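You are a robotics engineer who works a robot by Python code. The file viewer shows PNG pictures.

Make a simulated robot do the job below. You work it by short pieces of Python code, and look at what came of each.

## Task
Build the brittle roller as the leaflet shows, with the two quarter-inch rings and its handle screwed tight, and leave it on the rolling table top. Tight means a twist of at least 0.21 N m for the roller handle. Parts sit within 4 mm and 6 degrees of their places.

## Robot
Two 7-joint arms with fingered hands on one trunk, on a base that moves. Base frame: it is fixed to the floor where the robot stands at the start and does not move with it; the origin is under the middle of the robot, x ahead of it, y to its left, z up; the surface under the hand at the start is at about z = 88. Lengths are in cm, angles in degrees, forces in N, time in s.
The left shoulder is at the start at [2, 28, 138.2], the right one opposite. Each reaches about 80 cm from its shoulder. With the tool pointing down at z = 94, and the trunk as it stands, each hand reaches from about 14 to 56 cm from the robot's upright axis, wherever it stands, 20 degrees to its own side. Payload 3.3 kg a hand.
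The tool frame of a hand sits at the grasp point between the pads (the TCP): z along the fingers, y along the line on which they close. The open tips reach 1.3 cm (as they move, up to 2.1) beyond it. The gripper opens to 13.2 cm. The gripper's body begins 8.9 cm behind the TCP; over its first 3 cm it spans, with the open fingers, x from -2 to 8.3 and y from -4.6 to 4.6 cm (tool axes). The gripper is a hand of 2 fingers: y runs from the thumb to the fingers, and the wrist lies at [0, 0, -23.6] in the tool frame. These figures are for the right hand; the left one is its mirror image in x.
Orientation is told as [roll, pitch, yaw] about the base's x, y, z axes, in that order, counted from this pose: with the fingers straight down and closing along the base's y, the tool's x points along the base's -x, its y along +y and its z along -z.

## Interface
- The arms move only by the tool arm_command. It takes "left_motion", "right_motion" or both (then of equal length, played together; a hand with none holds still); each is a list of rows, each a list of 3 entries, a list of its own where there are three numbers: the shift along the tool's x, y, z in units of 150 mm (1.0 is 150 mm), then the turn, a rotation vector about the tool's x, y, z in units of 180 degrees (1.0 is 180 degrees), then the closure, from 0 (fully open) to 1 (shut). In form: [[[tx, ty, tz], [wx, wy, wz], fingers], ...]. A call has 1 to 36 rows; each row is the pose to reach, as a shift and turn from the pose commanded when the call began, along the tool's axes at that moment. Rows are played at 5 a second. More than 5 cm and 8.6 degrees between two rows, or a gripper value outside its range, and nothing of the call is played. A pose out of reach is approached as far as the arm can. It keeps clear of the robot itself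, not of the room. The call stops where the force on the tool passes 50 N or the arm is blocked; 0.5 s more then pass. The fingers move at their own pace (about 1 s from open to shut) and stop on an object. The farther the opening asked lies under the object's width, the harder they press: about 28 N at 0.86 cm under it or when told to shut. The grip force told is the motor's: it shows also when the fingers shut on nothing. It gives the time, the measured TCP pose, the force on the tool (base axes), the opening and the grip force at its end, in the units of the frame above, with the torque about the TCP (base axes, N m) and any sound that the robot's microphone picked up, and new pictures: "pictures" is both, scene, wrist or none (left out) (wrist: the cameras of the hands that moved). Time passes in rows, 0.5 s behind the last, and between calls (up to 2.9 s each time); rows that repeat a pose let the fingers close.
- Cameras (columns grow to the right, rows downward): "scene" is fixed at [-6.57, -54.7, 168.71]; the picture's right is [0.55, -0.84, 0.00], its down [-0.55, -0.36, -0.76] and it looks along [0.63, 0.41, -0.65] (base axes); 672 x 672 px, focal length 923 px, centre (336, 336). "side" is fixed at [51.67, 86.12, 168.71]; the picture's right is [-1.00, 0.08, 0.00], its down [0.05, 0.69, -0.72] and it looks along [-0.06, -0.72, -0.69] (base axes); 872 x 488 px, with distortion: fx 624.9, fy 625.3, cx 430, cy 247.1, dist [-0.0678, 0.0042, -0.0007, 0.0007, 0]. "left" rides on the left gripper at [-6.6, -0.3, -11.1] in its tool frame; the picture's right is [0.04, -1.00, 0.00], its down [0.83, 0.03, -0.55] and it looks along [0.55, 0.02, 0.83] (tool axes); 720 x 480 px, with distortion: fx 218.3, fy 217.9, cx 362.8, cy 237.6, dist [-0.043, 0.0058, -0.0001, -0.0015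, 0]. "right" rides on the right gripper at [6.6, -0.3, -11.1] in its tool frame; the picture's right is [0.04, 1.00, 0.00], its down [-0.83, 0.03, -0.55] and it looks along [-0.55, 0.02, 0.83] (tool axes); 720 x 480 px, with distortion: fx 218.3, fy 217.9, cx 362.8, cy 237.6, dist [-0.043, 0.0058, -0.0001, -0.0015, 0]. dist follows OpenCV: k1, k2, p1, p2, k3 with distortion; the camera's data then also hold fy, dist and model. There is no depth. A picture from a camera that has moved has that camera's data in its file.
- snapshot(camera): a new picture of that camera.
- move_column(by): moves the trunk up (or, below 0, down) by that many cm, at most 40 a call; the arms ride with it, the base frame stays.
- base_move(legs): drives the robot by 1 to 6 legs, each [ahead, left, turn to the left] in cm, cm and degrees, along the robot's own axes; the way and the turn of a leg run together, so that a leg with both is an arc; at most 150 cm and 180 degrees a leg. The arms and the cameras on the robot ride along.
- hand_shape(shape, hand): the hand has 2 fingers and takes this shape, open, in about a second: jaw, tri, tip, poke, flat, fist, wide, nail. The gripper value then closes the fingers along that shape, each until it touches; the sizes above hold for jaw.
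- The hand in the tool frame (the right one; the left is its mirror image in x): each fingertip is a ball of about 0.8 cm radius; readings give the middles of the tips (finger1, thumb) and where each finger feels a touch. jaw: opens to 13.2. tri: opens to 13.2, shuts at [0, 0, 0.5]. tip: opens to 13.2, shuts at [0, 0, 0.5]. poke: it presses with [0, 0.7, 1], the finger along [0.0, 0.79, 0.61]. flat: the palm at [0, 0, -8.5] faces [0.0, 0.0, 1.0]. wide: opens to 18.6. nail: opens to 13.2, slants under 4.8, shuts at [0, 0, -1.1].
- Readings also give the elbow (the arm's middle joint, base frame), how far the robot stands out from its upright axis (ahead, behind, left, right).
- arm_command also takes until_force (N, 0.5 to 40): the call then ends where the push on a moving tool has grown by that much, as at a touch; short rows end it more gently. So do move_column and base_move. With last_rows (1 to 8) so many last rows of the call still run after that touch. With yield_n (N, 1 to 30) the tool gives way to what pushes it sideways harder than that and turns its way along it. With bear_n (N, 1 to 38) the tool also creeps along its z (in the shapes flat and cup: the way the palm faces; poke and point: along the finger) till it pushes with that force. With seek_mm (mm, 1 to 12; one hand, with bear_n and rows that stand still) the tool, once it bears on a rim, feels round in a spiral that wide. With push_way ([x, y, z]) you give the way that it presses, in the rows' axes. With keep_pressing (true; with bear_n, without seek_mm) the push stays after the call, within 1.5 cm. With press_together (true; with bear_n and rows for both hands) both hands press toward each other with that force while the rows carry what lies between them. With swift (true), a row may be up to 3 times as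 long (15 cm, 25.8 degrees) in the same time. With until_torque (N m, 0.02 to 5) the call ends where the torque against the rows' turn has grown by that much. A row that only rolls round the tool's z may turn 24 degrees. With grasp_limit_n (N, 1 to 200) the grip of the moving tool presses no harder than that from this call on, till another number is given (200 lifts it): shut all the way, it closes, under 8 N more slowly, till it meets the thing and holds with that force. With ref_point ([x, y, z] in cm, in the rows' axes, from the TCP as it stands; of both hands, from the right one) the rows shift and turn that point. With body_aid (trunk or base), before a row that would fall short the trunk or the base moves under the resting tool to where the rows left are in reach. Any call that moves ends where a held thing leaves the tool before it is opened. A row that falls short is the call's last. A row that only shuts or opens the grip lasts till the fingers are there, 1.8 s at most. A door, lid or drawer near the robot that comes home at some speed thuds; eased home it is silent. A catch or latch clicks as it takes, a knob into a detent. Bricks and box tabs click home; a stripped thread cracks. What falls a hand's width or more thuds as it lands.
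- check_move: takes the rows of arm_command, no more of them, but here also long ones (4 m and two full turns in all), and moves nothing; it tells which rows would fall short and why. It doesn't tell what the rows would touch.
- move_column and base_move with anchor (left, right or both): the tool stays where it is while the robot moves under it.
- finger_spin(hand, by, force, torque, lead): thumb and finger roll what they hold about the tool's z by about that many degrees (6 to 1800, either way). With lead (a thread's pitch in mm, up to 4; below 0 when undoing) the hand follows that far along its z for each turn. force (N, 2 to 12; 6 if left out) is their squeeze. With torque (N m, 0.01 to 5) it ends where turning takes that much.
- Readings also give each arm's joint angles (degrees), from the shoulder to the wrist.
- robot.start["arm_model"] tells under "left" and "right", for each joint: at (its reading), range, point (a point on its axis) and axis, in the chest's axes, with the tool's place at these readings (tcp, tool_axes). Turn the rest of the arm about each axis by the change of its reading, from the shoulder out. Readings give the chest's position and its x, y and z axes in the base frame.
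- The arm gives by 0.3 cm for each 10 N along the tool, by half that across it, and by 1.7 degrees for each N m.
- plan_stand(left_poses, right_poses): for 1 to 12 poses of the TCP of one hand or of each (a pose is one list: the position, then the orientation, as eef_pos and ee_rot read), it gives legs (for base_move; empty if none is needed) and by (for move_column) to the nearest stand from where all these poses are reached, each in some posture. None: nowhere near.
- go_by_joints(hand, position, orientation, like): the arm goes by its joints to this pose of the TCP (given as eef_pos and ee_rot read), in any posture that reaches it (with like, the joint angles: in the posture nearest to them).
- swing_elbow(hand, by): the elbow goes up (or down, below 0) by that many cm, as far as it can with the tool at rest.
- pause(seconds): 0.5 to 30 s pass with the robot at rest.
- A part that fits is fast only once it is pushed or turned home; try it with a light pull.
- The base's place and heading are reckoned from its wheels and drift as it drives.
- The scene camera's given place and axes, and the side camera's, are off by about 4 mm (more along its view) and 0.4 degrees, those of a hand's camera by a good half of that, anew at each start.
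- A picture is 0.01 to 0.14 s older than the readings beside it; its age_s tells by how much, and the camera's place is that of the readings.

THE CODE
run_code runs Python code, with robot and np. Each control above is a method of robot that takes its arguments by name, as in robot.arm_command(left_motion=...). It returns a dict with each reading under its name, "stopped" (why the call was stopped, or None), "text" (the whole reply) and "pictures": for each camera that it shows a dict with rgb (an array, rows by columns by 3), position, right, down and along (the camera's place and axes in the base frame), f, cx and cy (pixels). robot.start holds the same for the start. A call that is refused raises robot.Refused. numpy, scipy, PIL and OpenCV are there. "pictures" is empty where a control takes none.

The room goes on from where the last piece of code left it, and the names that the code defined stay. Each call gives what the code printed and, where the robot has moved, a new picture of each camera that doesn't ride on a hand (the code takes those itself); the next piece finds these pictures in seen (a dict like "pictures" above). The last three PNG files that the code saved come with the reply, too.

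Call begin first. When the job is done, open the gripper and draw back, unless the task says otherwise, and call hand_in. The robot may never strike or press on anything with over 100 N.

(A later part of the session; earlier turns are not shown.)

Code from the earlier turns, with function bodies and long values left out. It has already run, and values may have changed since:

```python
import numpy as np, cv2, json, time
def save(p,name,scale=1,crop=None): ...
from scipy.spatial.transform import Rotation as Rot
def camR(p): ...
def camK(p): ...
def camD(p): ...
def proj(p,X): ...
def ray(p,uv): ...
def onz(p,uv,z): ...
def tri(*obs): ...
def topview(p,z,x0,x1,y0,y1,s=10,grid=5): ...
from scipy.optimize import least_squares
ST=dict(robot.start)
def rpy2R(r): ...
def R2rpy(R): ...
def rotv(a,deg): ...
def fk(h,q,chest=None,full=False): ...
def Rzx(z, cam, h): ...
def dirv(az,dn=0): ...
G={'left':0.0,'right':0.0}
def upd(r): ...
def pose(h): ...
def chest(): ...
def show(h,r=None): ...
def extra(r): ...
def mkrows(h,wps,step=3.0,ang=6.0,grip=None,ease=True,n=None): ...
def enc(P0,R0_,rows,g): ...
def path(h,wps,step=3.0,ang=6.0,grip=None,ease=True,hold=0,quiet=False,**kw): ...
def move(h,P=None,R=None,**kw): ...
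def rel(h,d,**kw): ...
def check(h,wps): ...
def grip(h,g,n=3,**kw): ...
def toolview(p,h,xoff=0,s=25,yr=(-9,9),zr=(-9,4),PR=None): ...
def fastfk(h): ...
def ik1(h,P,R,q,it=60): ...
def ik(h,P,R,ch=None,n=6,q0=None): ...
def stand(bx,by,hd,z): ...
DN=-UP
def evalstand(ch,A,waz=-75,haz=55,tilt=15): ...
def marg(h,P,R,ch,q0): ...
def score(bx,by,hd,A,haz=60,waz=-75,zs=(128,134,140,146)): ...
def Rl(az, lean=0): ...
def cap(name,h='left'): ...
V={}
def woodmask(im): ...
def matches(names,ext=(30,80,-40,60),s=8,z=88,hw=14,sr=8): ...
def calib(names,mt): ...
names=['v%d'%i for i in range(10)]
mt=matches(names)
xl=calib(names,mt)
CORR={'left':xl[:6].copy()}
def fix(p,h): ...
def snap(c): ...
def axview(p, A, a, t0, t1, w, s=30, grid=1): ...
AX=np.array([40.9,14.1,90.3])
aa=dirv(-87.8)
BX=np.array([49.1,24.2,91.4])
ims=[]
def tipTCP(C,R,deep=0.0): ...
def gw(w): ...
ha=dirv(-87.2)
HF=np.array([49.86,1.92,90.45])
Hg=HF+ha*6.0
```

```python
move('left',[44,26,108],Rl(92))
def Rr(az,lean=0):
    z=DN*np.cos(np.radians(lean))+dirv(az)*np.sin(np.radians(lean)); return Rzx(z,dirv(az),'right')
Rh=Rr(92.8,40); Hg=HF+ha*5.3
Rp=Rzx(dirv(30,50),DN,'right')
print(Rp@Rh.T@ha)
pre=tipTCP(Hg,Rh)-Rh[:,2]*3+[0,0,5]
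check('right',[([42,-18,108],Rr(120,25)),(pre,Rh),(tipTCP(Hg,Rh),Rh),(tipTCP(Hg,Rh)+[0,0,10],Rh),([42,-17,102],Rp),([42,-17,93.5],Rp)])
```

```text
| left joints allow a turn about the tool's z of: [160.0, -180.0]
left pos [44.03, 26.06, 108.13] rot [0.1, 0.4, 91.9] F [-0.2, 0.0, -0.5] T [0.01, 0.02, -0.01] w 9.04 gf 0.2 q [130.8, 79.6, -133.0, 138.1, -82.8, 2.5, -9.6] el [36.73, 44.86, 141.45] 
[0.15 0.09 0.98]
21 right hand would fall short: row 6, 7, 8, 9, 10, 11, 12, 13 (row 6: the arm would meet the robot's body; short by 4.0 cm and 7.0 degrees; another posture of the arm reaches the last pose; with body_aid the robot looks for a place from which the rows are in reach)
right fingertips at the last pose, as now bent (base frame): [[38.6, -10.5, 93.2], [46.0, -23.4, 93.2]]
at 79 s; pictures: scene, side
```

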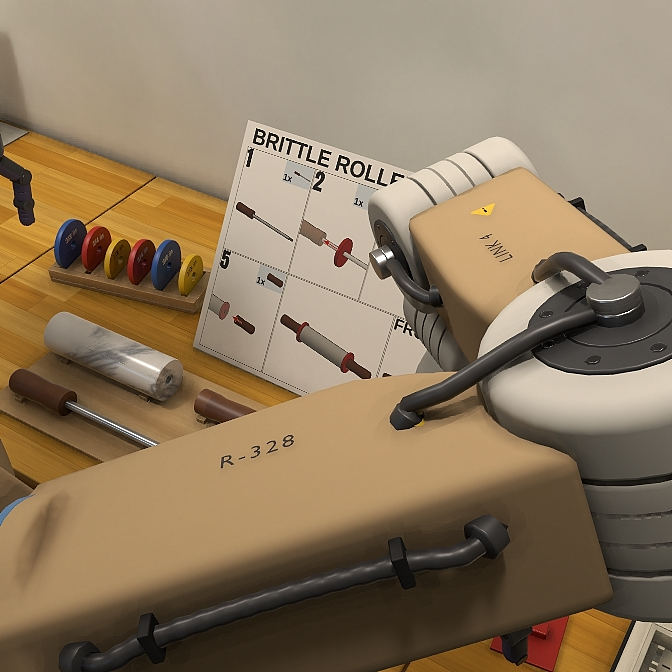

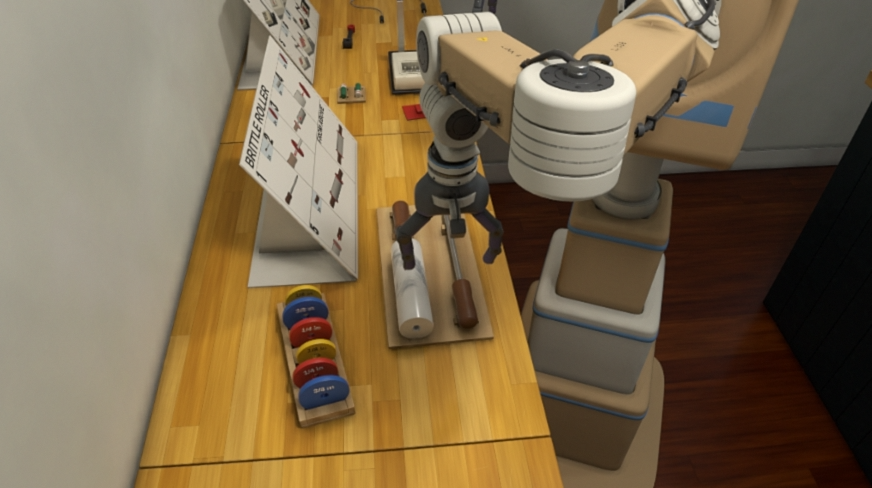

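```python
Rh=Rl(92.8,15); Hg=HF+ha*6.4; Pg=tipTCP(Hg,Rh)
for P,az in(([39,31,94.4],-30),([39,31,94.4],-45)):
    Rp=Rzx(dirv(az,15),DN,'left'); print(Rp@Rh.T@ha)
    o=ik('left',P,Rp,q0=ST['left_joint angles'])[0]; print(P,az,o[:3],o[3][[3,4,5]].round())
    check('left',[(Pg+[0,0,9],Rh),(Pg,Rh),(Pg+[0,0,12],Rh),([44,15,106],Rzx(dirv(-75,40),DN,'left')),(np.array(P)+[0,0,10],Rp),(P,Rp)])
```

```text
[-0. -0.  1.]
[39, 31, 94.4] -30 (np.float64(4.002634150873207e-12), np.float64(16.525876425944205), array([-49.47,  50.44, -40.48,  83.64,  66.86,  29.64, -31.48])) [[ 15.  46. 123.]
 [ 13.  43. 104.]
 [ 19.  42. 101.]]
20 left hand would fall short: row 17 (row 17: joint 3, 5 at its end (1 is at the shoulder); short by 0.8 cm and 3.0 degrees; another posture of the arm reaches the last pose; with body_aid the robot looks for a place from which the rows are in reach)
left fingertips at the last pose, as now bent (base frame): [[36.8, 26.1, 94.2], [42.2, 35.5, 94.3]]
[-0. -0.  1.]
[39, 31, 94.4] -45 (np.float64(3.6069592041887794e-11), np.float64(20.048802844020216), array([-45.95,  54.99, -40.72,  73.63,  63.75,  43.32, -25.37])) [[ 17.  47. 124.]
 [ 17.  47. 104.]
 [ 23.  47. 101.]]
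19 left hand would fall short: row 17, 18, 19 (row 17: joint 2, 3 at its end (1 is at the shoulder); short by 0.7 cm and 2.0 degrees; another posture of the arm reaches the last pose; with body_aid the robot looks for a place from which the rows are in reach)
left fingertips at the last pose, as now bent (base frame): [[35.6, 26.8, 94.2], [43.3, 34.5, 94.3]]
at 79 s; pictures: scene, side
```

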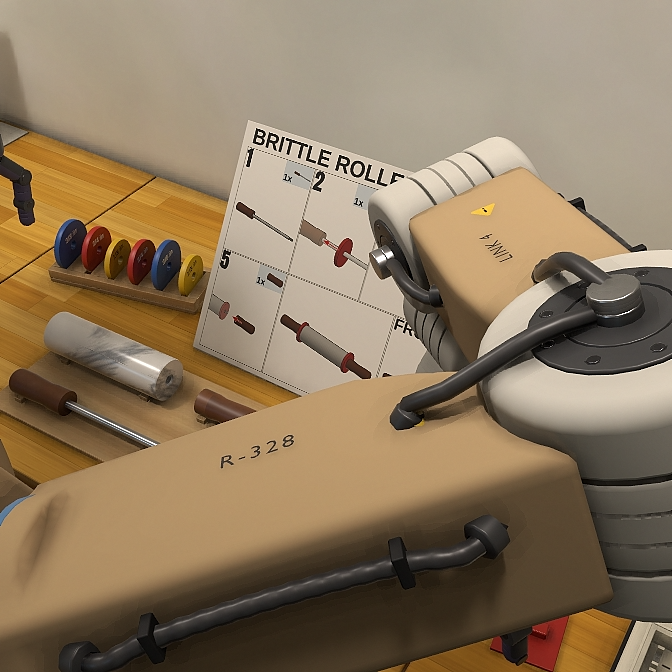

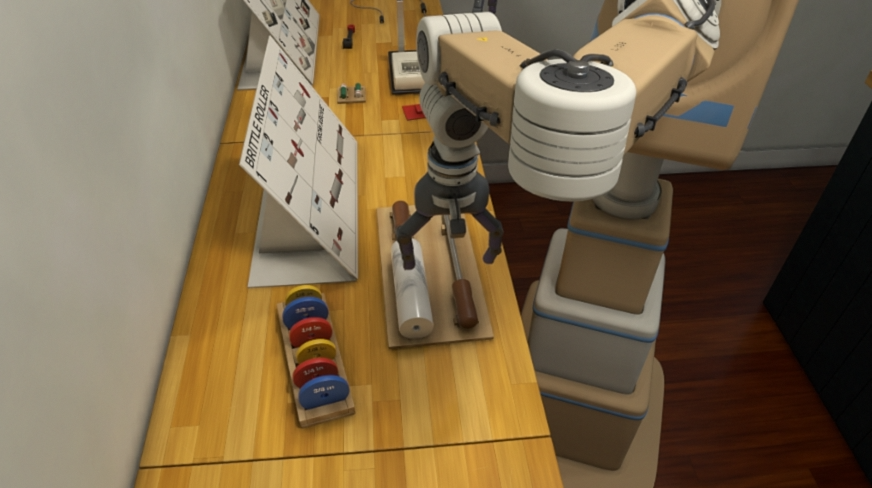

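```python
for P,az,mid in(([39,31,94.4],-30,[44,-5,106]),([39,31,94.4],-45,[44,-5,106]),([41,31,94.4],-30,[50,15,106]),([40,30,94.4],-15,[50,15,106])):
    Rp=Rzx(dirv(az,15),DN,'left'); print(P,az,mid)
    check('left',[(Pg+[0,0,9],Rh),(Pg,Rh),(Pg+[0,0,12],Rh),(mid,Rzx(dirv(-80,15),DN,'left')),([48,18,105],Rp),(np.array(P)+[0,0,6],Rp),(P,Rp)])
```

```text
[39, 31, 94.4] -30 [44, -5, 106]
24 every row is in reach
left fingertips at the last pose, as now bent (base frame): [[36.8, 26.1, 94.2], [42.2, 35.5, 94.3]]
[39, 31, 94.4] -45 [44, -5, 106]
23 every row is in reach
left fingertips at the last pose, as now bent (base frame): [[35.6, 26.8, 94.2], [43.3, 34.5, 94.3]]
[41, 31, 94.4] -30 [50, 15, 106]
23 every row is in reach
left fingertips at the last pose, as now bent (base frame): [[38.8, 26.1, 94.2], [44.2, 35.5, 94.3]]
[40, 30, 94.4] -15 [50, 15, 106]
24 every row is in reach
left fingertips at the last pose, as now bent (base frame): [[39.1, 24.7, 94.2], [42.0, 35.2, 94.2]]
at 79 s; pictures: scene, side
```

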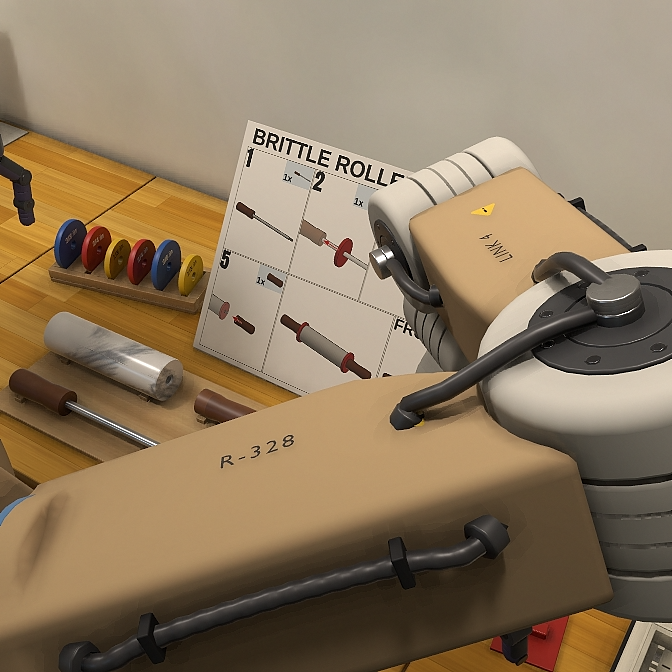

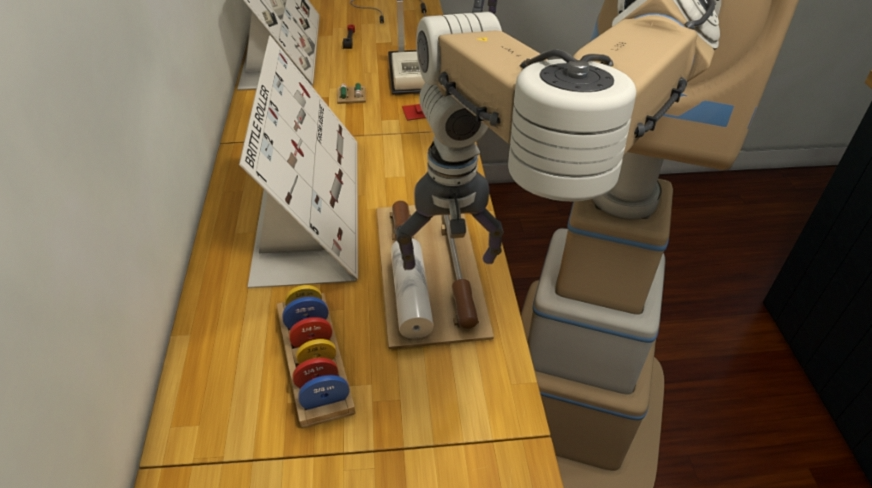

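```python
move('left',Pg+[0,0,9],Rh,grip=gw(5.2))
move('left',Pg+[0,0,2.5],Rh,step=2)
p=cap('h1'); save(p,'a.png',3,(210,110,510,330))
def servo(h,P,R,tol=0.08,n=3,**kw):
    for i in range(n):
        p,r=pose(h)
        if np.linalg.norm(p-P)<tol and np.degrees(Rot.from_matrix(r.T@R).magnitude())<0.4: break
        rr=move(h,P,R,quiet=True,**kw)
    show(h)
r=move('left',Pg,Rh,step=1,until_force=4)
p=cap('h2'); save(p,'b.png',3,(210,110,510,330))
im,b,d=axview(p,HF,ha,-2,11,4,60); save(im,'c.png')
```

```text
| left joints allow a turn about the tool's z of: [190.0, -170.0]
left pos [50.17, -4.63, 99.79] rot [0.1, -15.2, 92.8] F [0.1, -0.5, 0.8] T [0.05, -0.01, 0.01] w 5.13 gf 0.1 q [95.4, -7.1, -129.2, 66.0, -70.3, 22.7, 7.3] el [43.84, 4.75, 138.96] 
   | left joints allow a turn about the tool's z of: [180.0, -180.0]
left pos [50.16, -4.66, 93.45] rot [0.0, -15.1, 92.7] F [-0.4, -0.2, -0.2] T [-0.03, -0.03, -0.01] w 5.13 gf 0.0 q [85.8, -9.9, -132.4, 55.3, -67.4, 19.9, 3.5] el [42.91, 4.08, 133.68] 
   | left joints allow a turn about the tool's z of: [180.0, -210.0]
left pos [50.26, -4.55, 91.04] rot [0.0, -15.1, 92.7] F [0.4, 0.5, -0.2] T [0.0, 0.02, 0.04] w 5.13 gf 0.0 q [80.2, -11.8, -132.6, 46.6, -67.8, 18.8, -1.1] el [41.76, 3.48, 131.11]
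at 86 s; pictures: scene, side, a.png, b.png, c.png
```

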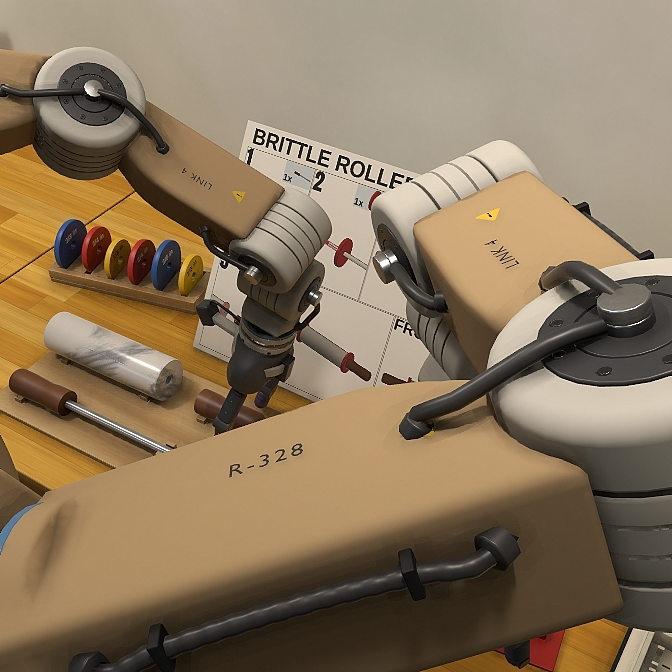

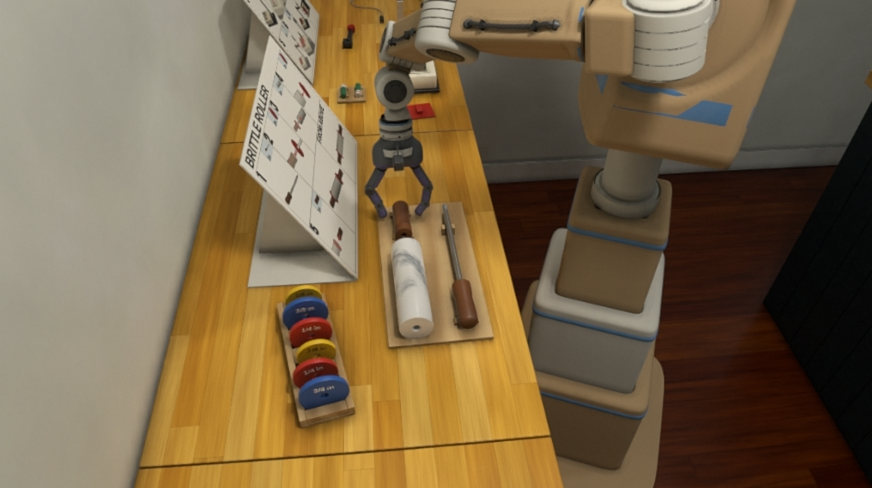

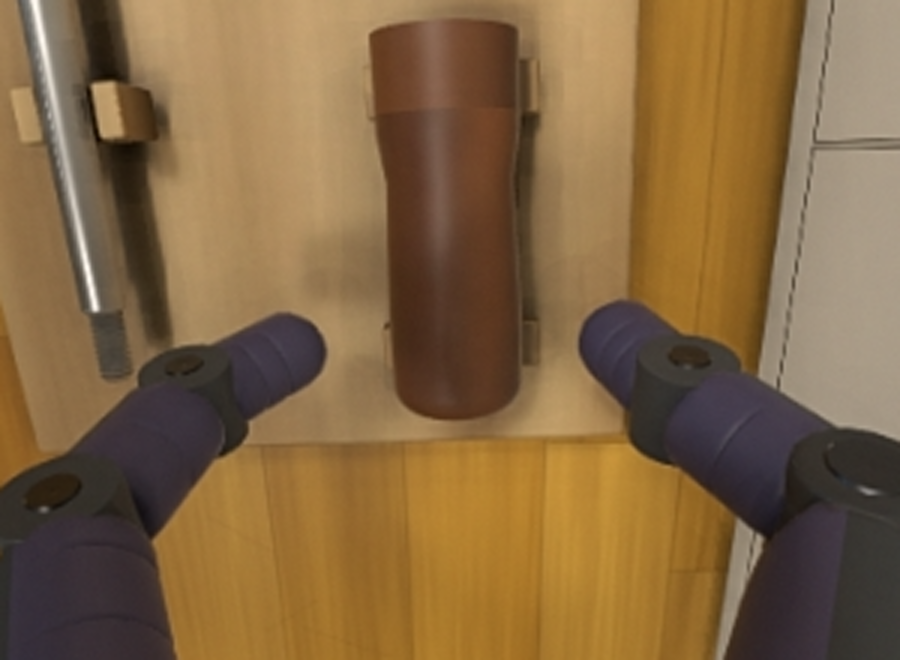

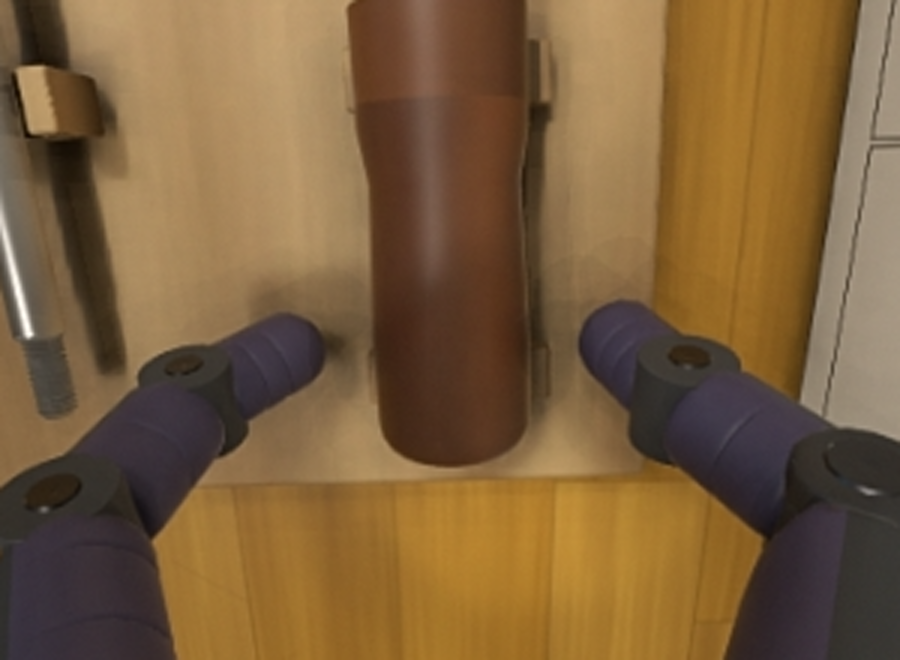

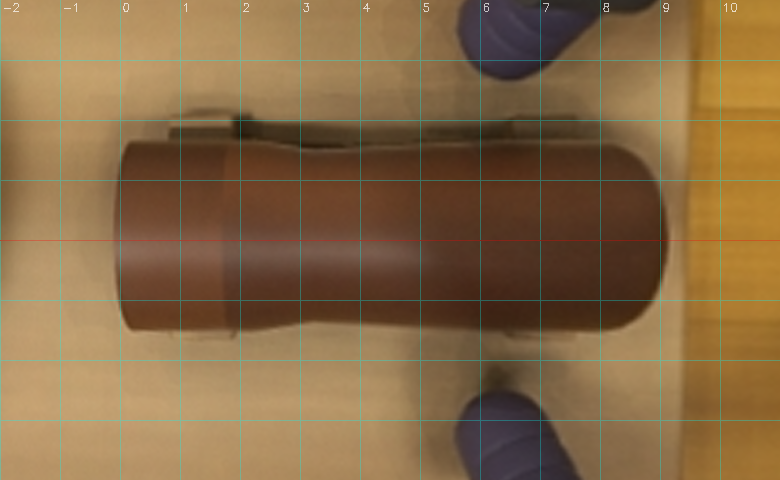

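```python
move('left',Pg+[0.03,0,-0.15],Rh,step=1,quiet=True)
grip('left',gw(3.6),2); grip('left',1.0,3,grasp_limit_n=20)
p=cap('h3'); save(p,'a.png',3,(210,110,510,330))
move('left',Pg+[0,0,3],Rh,step=1)
move('left',Pg+[0,0,12],Rh,step=2.5)
p=cap('h4'); save(p,'b.png',3,(210,60,510,330))
```

```text
| left joints allow a turn about the tool's z of: [180.0, -210.0]
left pos [50.21, -4.61, 90.74] rot [0.0, -15.0, 92.7] F [-0.2, -0.2, 0.3] T [0.01, -0.01, -0.01] w 3.64 gf 0.0 q [79.8, -11.9, -132.8, 46.2, -67.6, 18.7, -1.1] el [41.51, 3.37, 131.05] 
   tips [[0.04, 2.57, 0.48], [-0.04, -2.73, 0.47]]
   | left joints allow a turn about the tool's z of: [180.0, -210.0]
left pos [50.22, -4.61, 90.72] rot [-0.1, -15.0, 92.7] F [1.0, 0.2, 0.5] T [0.0, -0.01, 0.01] w 2.78 gf 20.3 q [79.8, -12.0, -132.8, 46.2, -67.5, 18.7, -1.1] el [41.51, 3.37, 131.05] 
   tips [[0.07, 2.05, 0.51], [0.02, -2.12, 0.39]]
   | left joints allow a turn about the tool's z of: [180.0, -180.0]
left pos [50.08, -4.57, 93.99] rot [-0.1, -14.9, 92.8] F [0.1, 0.1, -1.8] T [-0.05, -0.01, 0.01] w 2.78 gf 20.3 q [85.1, -8.8, -128.2, 54.6, -70.9, 16.9, 1.2] el [42.87, 4.34, 133.58] 
   | left joints allow a turn about the tool's z of: [190.0, -170.0]
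left pos [50.33, -4.48, 102.98] rot [-0.1, -14.9, 92.8] F [-0.5, -0.9, -0.6] T [-0.02, -0.01, 0.0] w 2.77 gf 19.9 q [99.7, -4.7, -125.0, 70.0, -74.4, 23.0, 7.1] el [44.13, 6.0, 140.87]
at 92 s; pictures: scene, side, a.png, b.png
```

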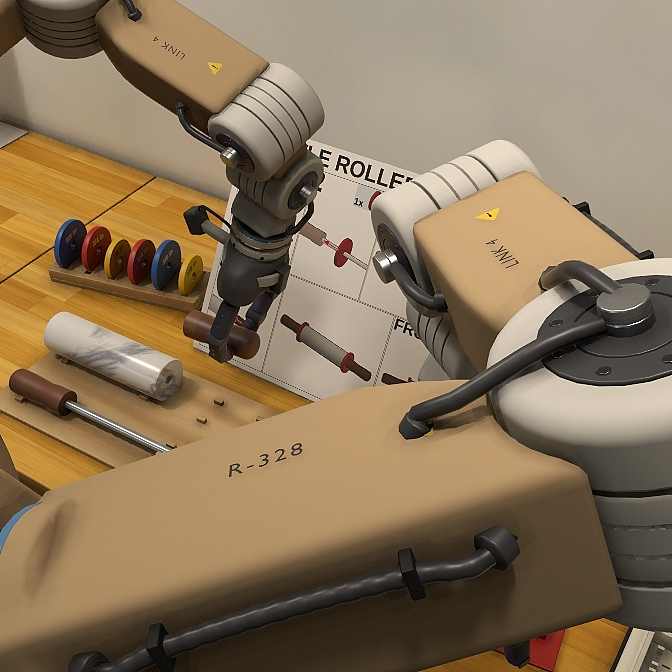

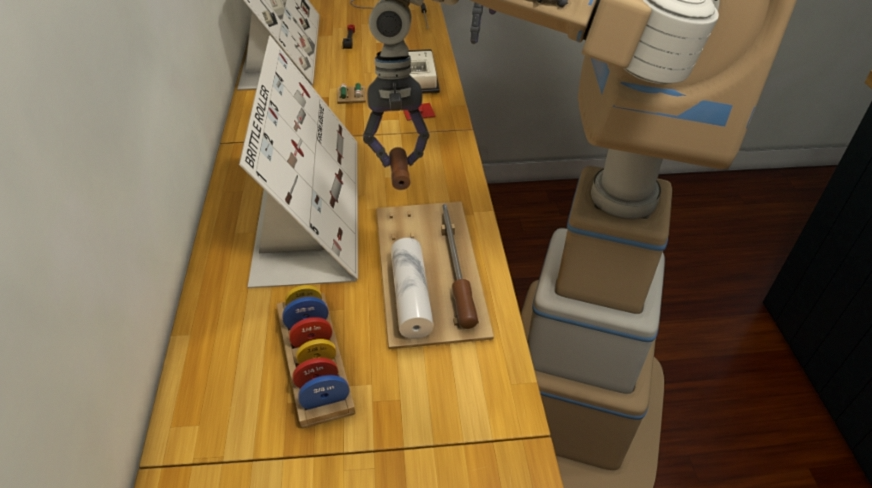

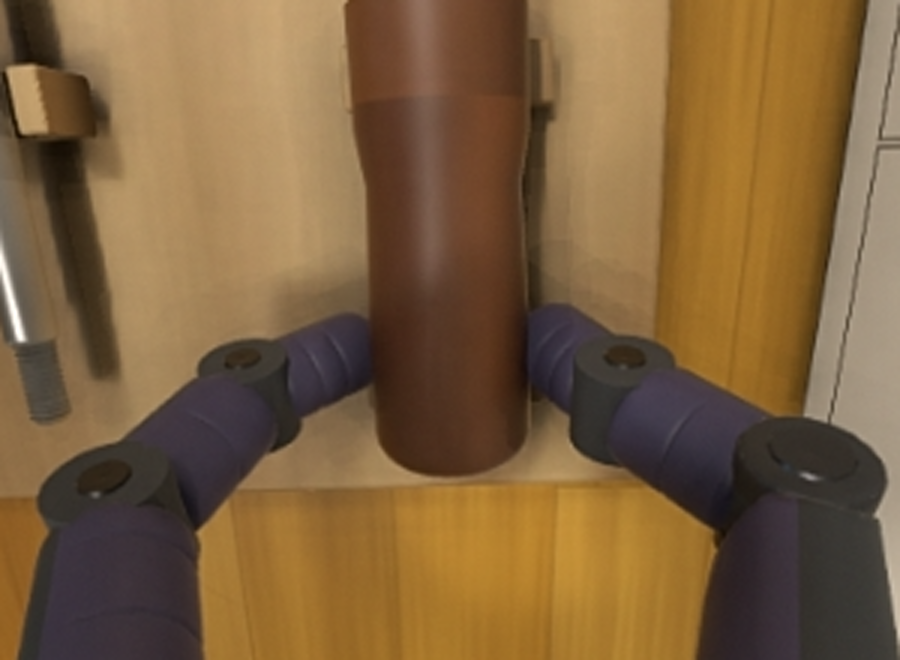

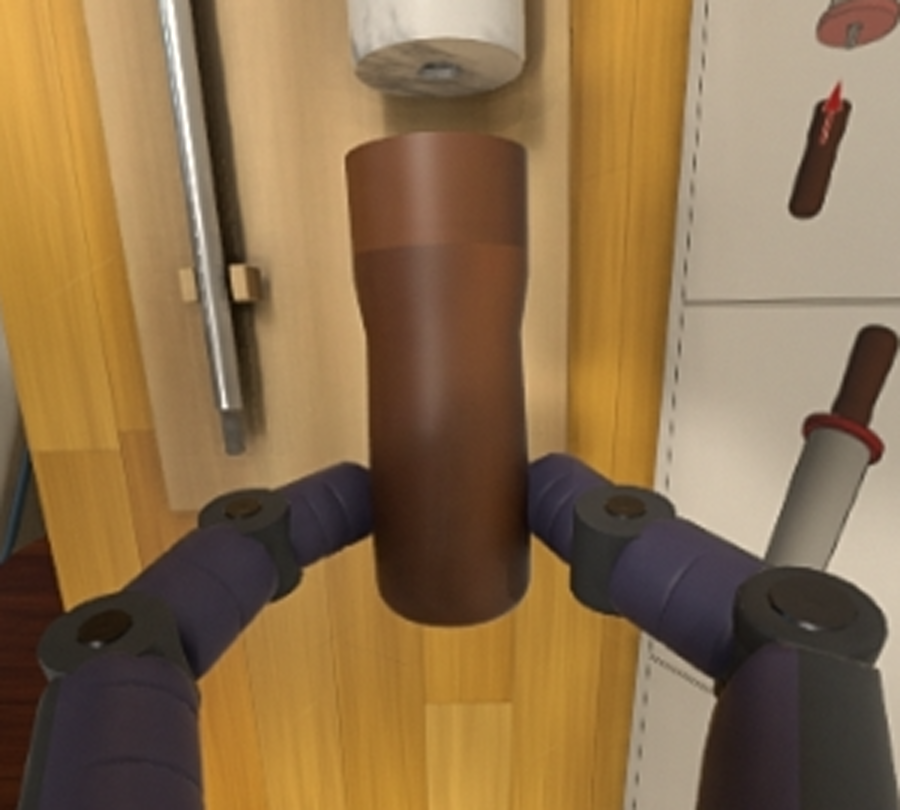

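```python
Rp=Rzx(dirv(-30,15),DN,'left'); PH=np.array([40,32,88.])
wps=[([46,-2,107],Rzx(dirv(-80,15),DN,'left')),([48,18,105],Rp),(PH+[0,0,13],Rp)]
check('left',wps+[(PH+[0,0,6.4],Rp)])
for w in wps: move('left',*w)
p=cap('h5'); save(p,'a.png',2)
```

```text
15 every row is in reach
left fingertips at the last pose, as now bent (base frame): [[39.1, 29.8, 94.1], [41.1, 33.5, 94.1]]
   | left joints allow a turn about the tool's z of: [130.0, -210.0]
left pos [45.89, -2.01, 106.89] rot [0.3, 75.4, 100.7] F [-0.1, 0.2, -0.2] T [0.0, -0.01, 0.02] w 2.75 gf 20.0 q [54.9, 67.5, -115.2, 118.6, 26.7, 6.8, -40.4] el [39.11, 41.3, 129.08] 
   | left joints allow a turn about the tool's z of: [110.0, -230.0]
left pos [48.07, 17.75, 105.2] rot [-1.0, 74.6, 149.0] F [0.0, 1.0, -0.1] T [0.0, -0.01, -0.03] w 2.76 gf 19.8 q [10.1, 70.6, -108.2, 127.8, 84.4, -6.1, -57.4] el [31.01, 45.52, 125.84] 
   | left joints allow a turn about the tool's z of: [140.0, -200.0]
left pos [40.09, 32.15, 100.9] rot [0.4, 74.9, 150.3] F [-0.2, 1.1, -0.9] T [0.02, -0.01, 0.01] w 2.76 gf 20.1 q [-50.4, 67.5, -57.0, 98.3, 84.8, 19.2, -30.1] el [20.83, 48.67, 128.2]
at 102 s; pictures: scene, side, a.png
```

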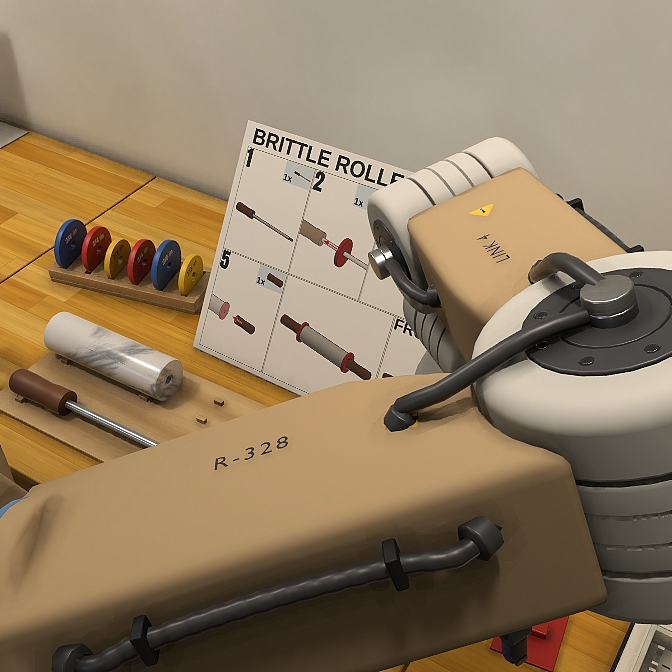

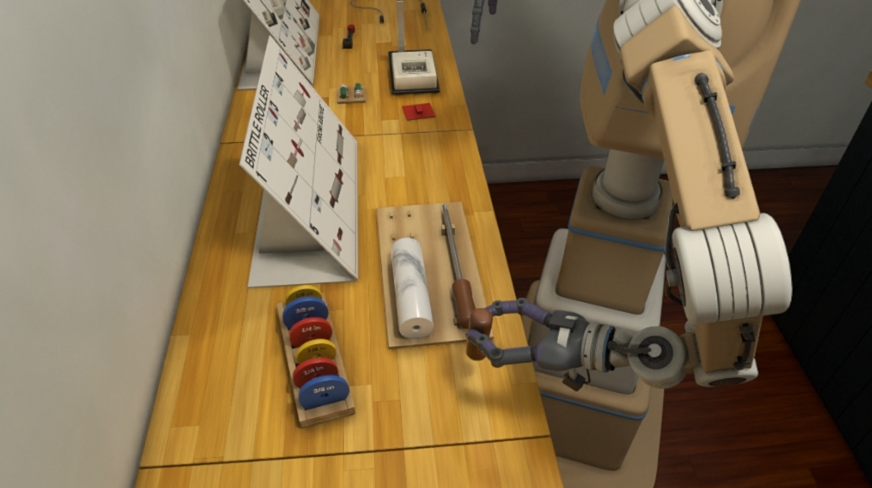

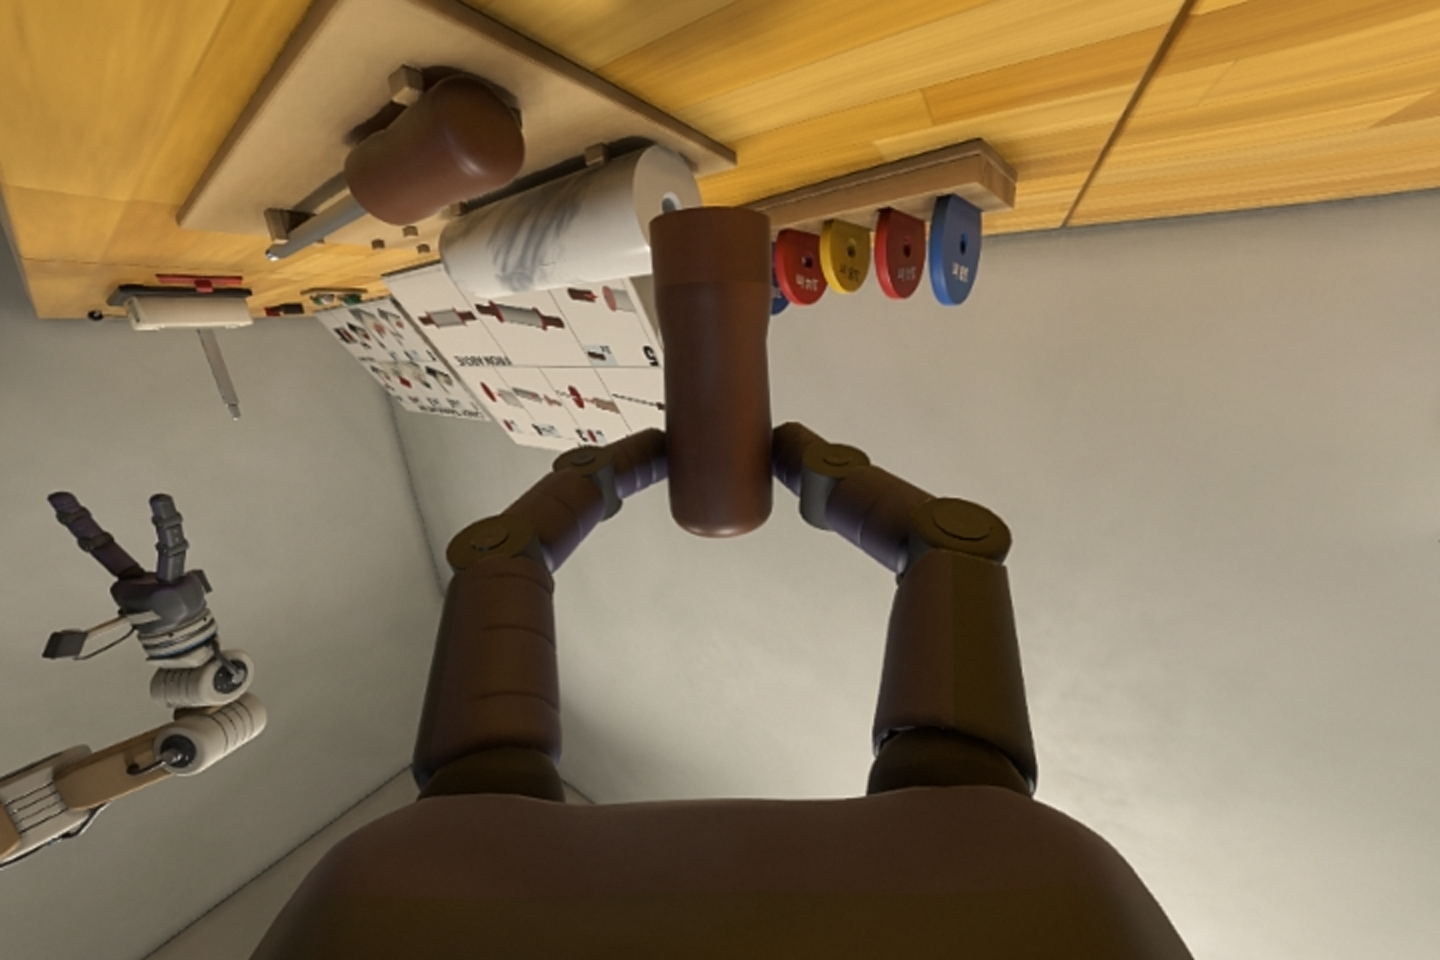

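```python
PH=np.array([39.5,32,88.])
move('left',PH+[0,0,7.5],Rp,step=2)
r=move('left',PH+[0,0,6.0],Rp,step=0.15,until_force=2.5,ease=False)
r=upd(robot.pause(seconds=1)); show('left')
p=cap('h6'); save(p,'a.png',3,(210,60,510,330))
```

```text
| left joints allow a turn about the tool's z of: [140.0, -270.0]
left pos [39.56, 32.14, 95.46] rot [0.3, 74.9, 150.2] F [-0.5, -0.4, -0.4] T [-0.01, -0.03, 0.02] w 2.76 gf 19.9 q [-49.0, 54.3, -45.4, 84.5, 72.6, 27.0, -28.4] el [16.39, 47.05, 124.5] 
   | left joints allow a turn about the tool's z of: [150.0, -270.0]
   | stopped in row 10 (left hand): the force on the tool changed by as much as was asked; the commanded pose now lies on the row's line, as far along as the tool got
left pos [39.31, 31.87, 94.41] rot [0.1, 75.0, 150.0] F [-0.3, -0.3, 0.3] T [0.03, 0.0, 0.0] w 2.76 gf 19.6 q [-47.3, 52.1, -45.2, 81.3, 71.5, 28.2, -27.9] el [15.91, 46.53, 123.21] STOPPED: stopped in row 10 (left hand): the force on the tool changed by as much as was asked; the commanded pose now lies on the row's line, as far along as the tool got
left pos [39.31, 31.86, 94.41] rot [0.1, 75.0, 150.1] F [-1.1, 0.0, 0.0] T [-0.03, 0.02, 0.01] w 2.76 gf 20.1 q [-47.3, 52.1, -45.2, 81.3, 71.5, 28.2, -27.8] el [15.91, 46.53, 123.21]
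at 107 s; pictures: scene, side, a.png
```

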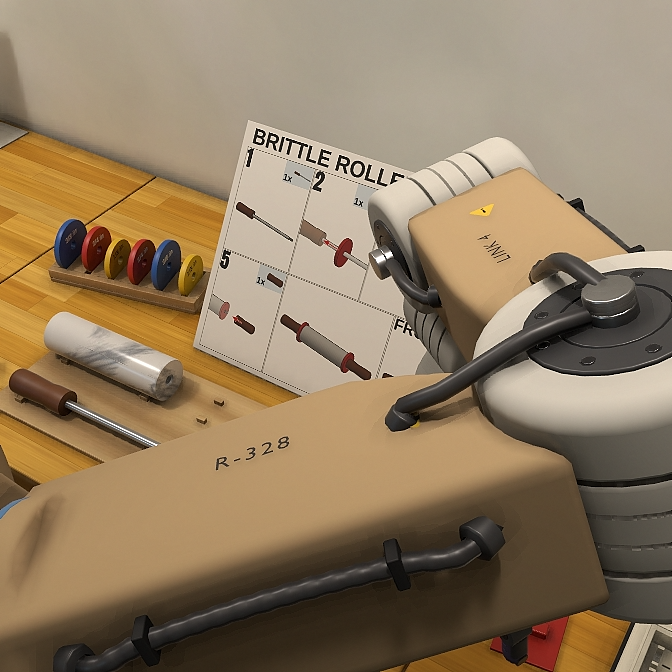

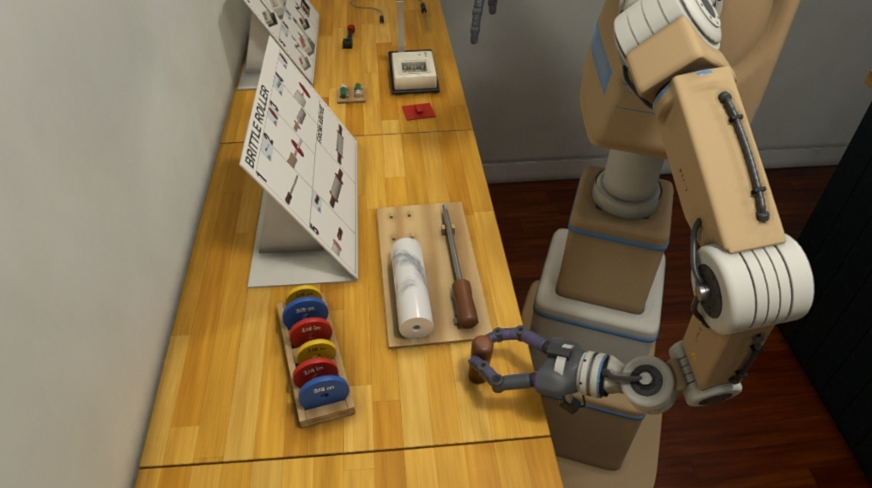

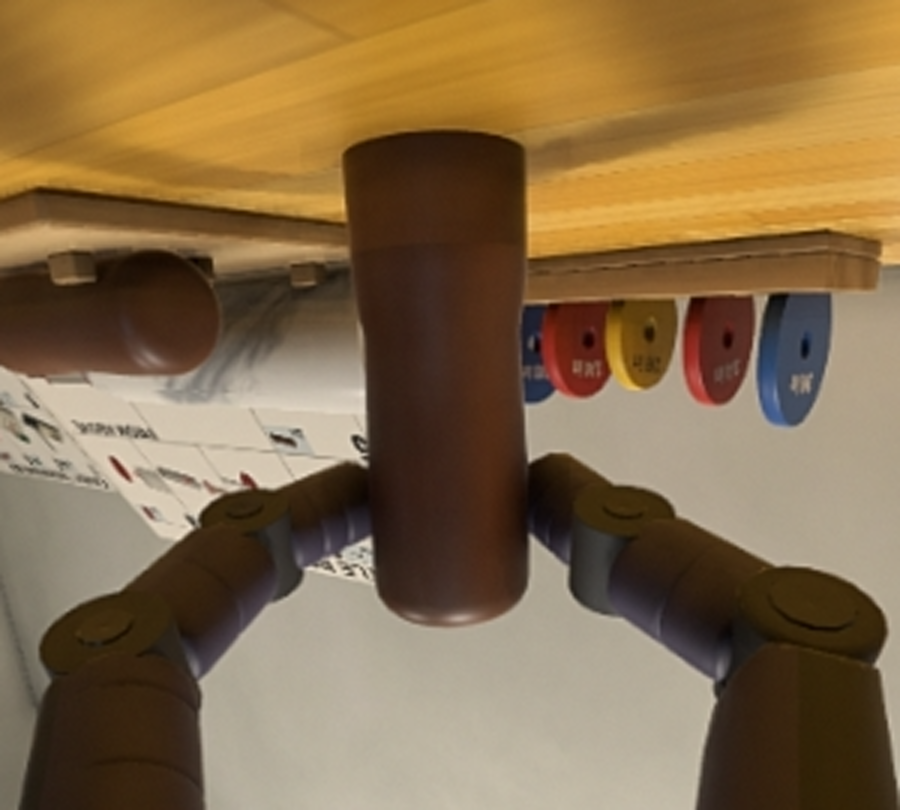

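```python
def opengently(h,w0,w1,n=6):
    rows=[[[0,0,0],[0,0,0],float(gw(w))] for w in np.linspace(w0,w1,n)]; G[h]=rows[-1][2]
    r=upd(robot.arm_command(**{h+'_motion':rows})); extra(r); show(h,r); return r
opengently('left',2.3,6.5,6)
p=cap('h7'); save(p,'a.png',3,(210,60,510,330))
rel('left',[0,0,11],step=2)
p=cap('h8'); save(p,'b.png',2)
```

```text
| left joints allow a turn about the tool's z of: [150.0, -270.0]
left pos [39.35, 31.89, 94.4] rot [0.0, 75.0, 150.0] F [-1.0, -0.8, -0.6] T [-0.01, 0.0, -0.03] w 6.42 gf 0.0 q [-47.3, 52.0, -45.2, 81.0, 71.6, 28.4, -27.7] el [15.91, 46.53, 123.21] 
   | left joints allow a turn about the tool's z of: [100.0, -240.0]
left pos [39.38, 31.84, 105.52] rot [0.3, 75.2, 150.3] F [1.0, -0.1, 0.3] T [0.0, 0.0, -0.02] w 6.43 gf 0.0 q [-61.2, 3.4, 55.3, 114.7, -45.6, 31.5, -68.7] el [-1.88, 34.53, 122.61]
at 114 s; pictures: scene, side, a.png, b.png
```

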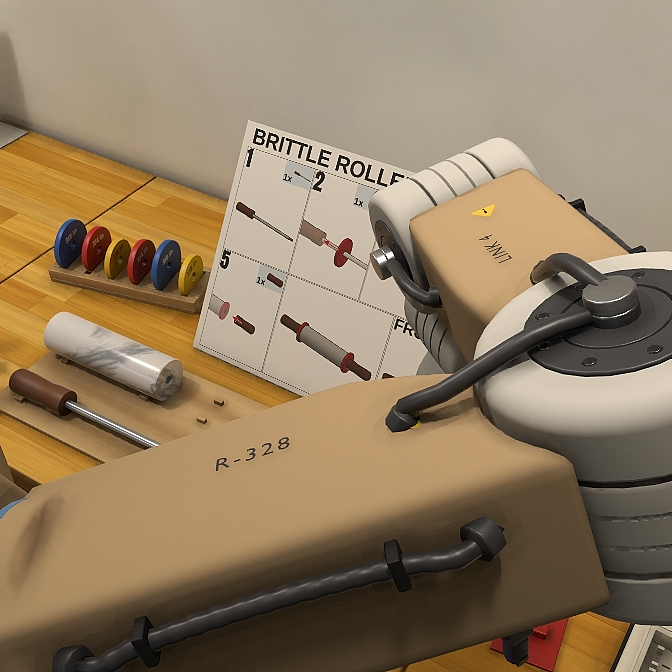

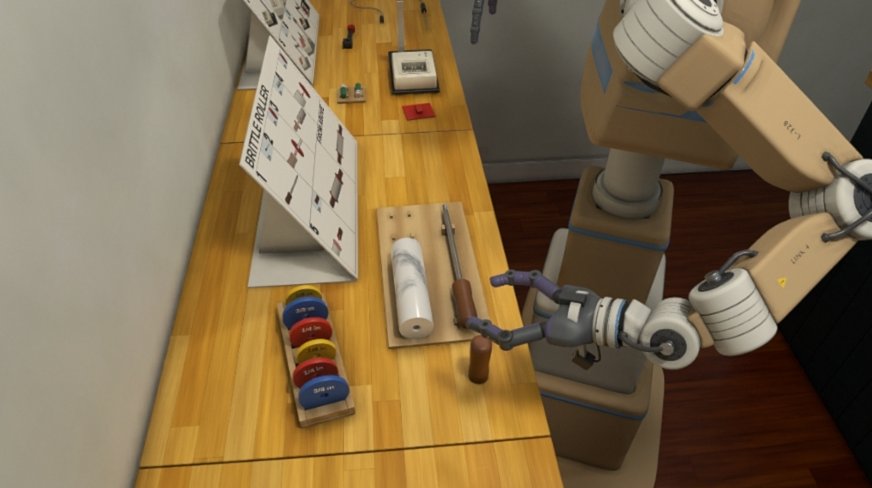

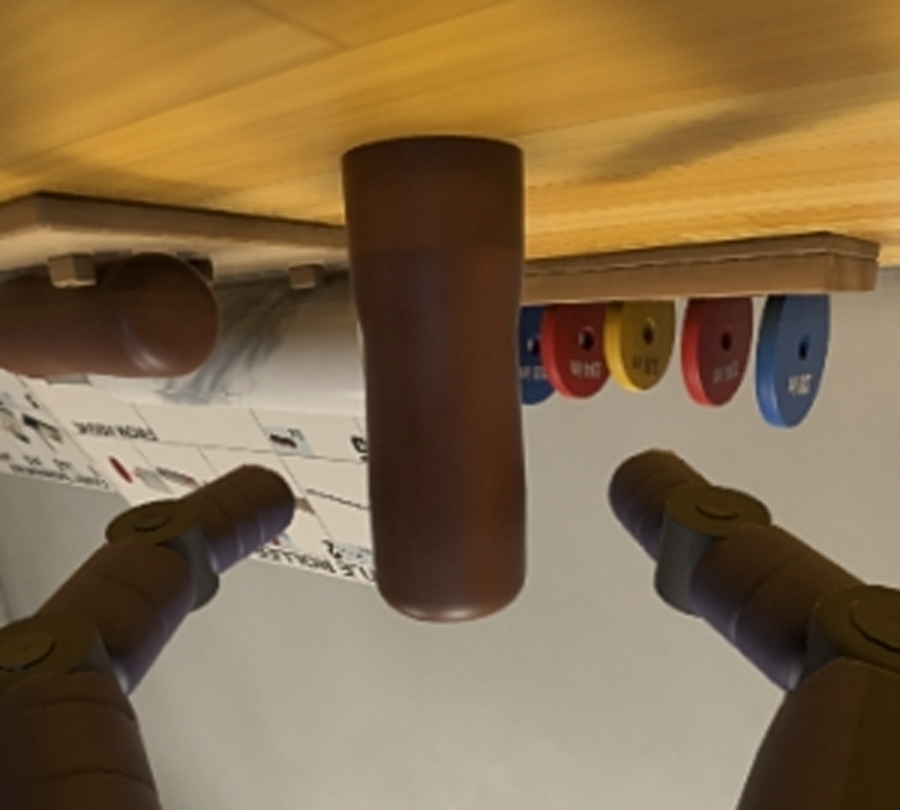

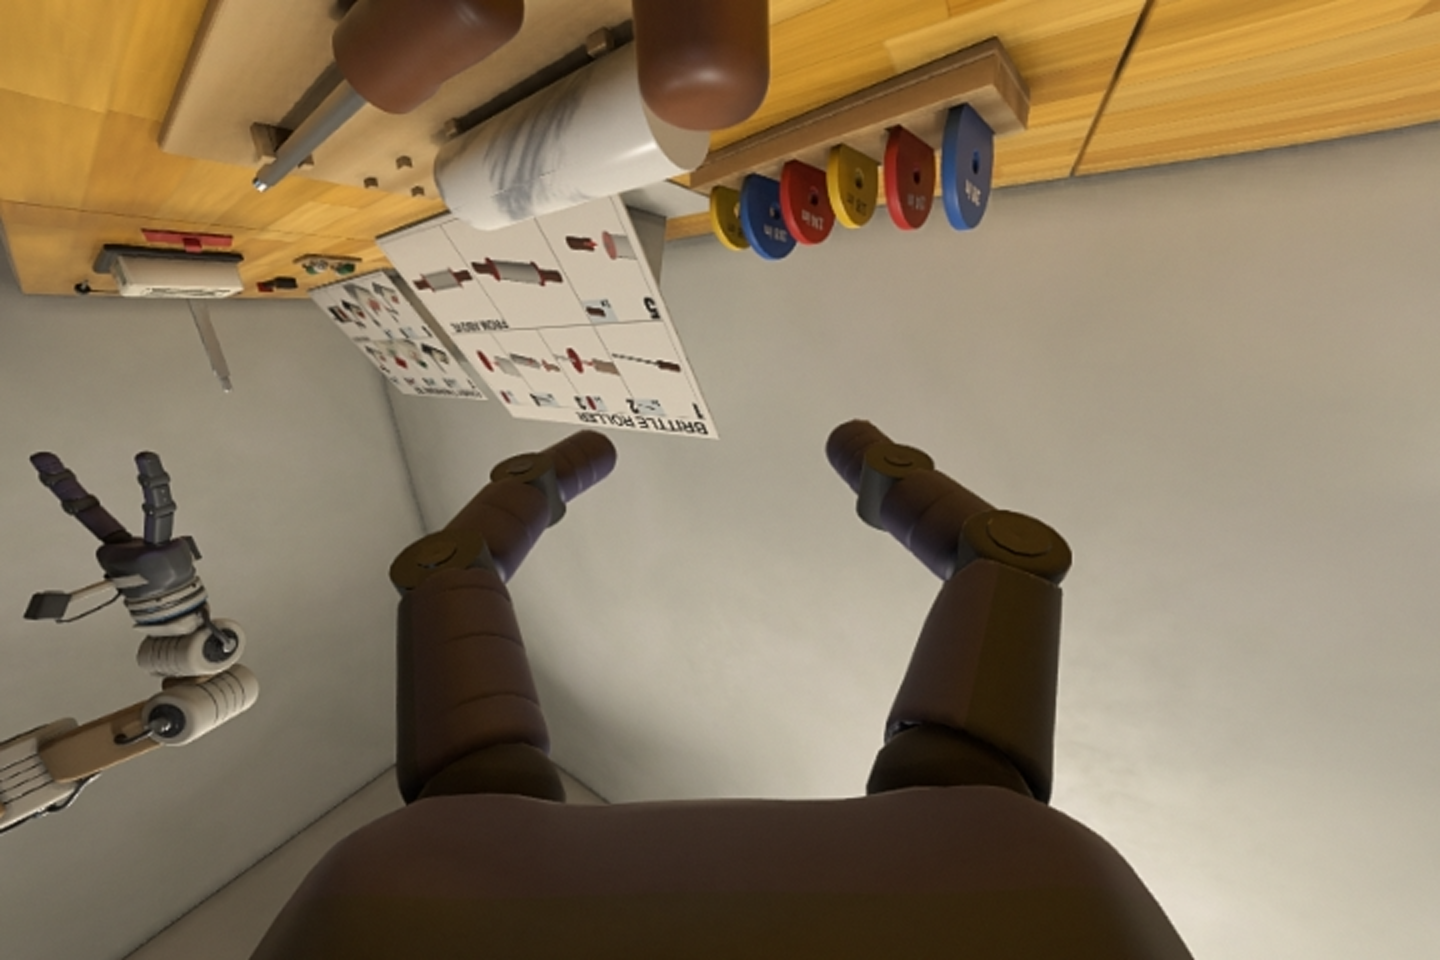

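```python
check('left',[([48,28,114],Rzx(dirv(-30,25),DN,'left'))])
move('left',[48,28,114],Rzx(dirv(-30,25),DN,'left'))
def goj(h,P,R,like=None):
    kw={} if like is None else {'like':[float(a) for a in like]}
    r=upd(robot.go_by_joints(hand=h,position=[float(a) for a in P],orientation=[float(a) for a in R2rpy(R)],**kw)); extra(r); show(h,r); return r
goj('left',[52,28,112],Rl(104,0),[110,65,-122,115,-80,0,-5])
```

```text
2 every row is in reach
left fingertips at the last pose, as now bent (base frame): [[46.4, 24.4, 113.6], [50.3, 31.3, 113.7]]
   | left joints allow a turn about the tool's z of: [140.0, -200.0]
left pos [47.95, 28.1, 113.85] rot [-0.2, 65.1, 150.1] F [0.6, 0.5, 0.5] T [0.02, -0.02, 0.03] w 6.43 gf 0.0 q [-50.1, 16.5, 70.5, 140.8, -57.6, 2.1, -31.3] el [4.82, 39.22, 119.88] 
left pos [52.08, 27.94, 111.98] rot [0.1, 0.1, 103.8] F [-0.4, 0.3, -0.1] T [0.0, 0.05, 0.0] w 6.44 gf 0.0 q [133.5, 73.2, -131.9, 115.3, -85.1, 10.3, -15.4] el [38.17, 43.2, 143.89]
at 121 s; pictures: scene, side
```

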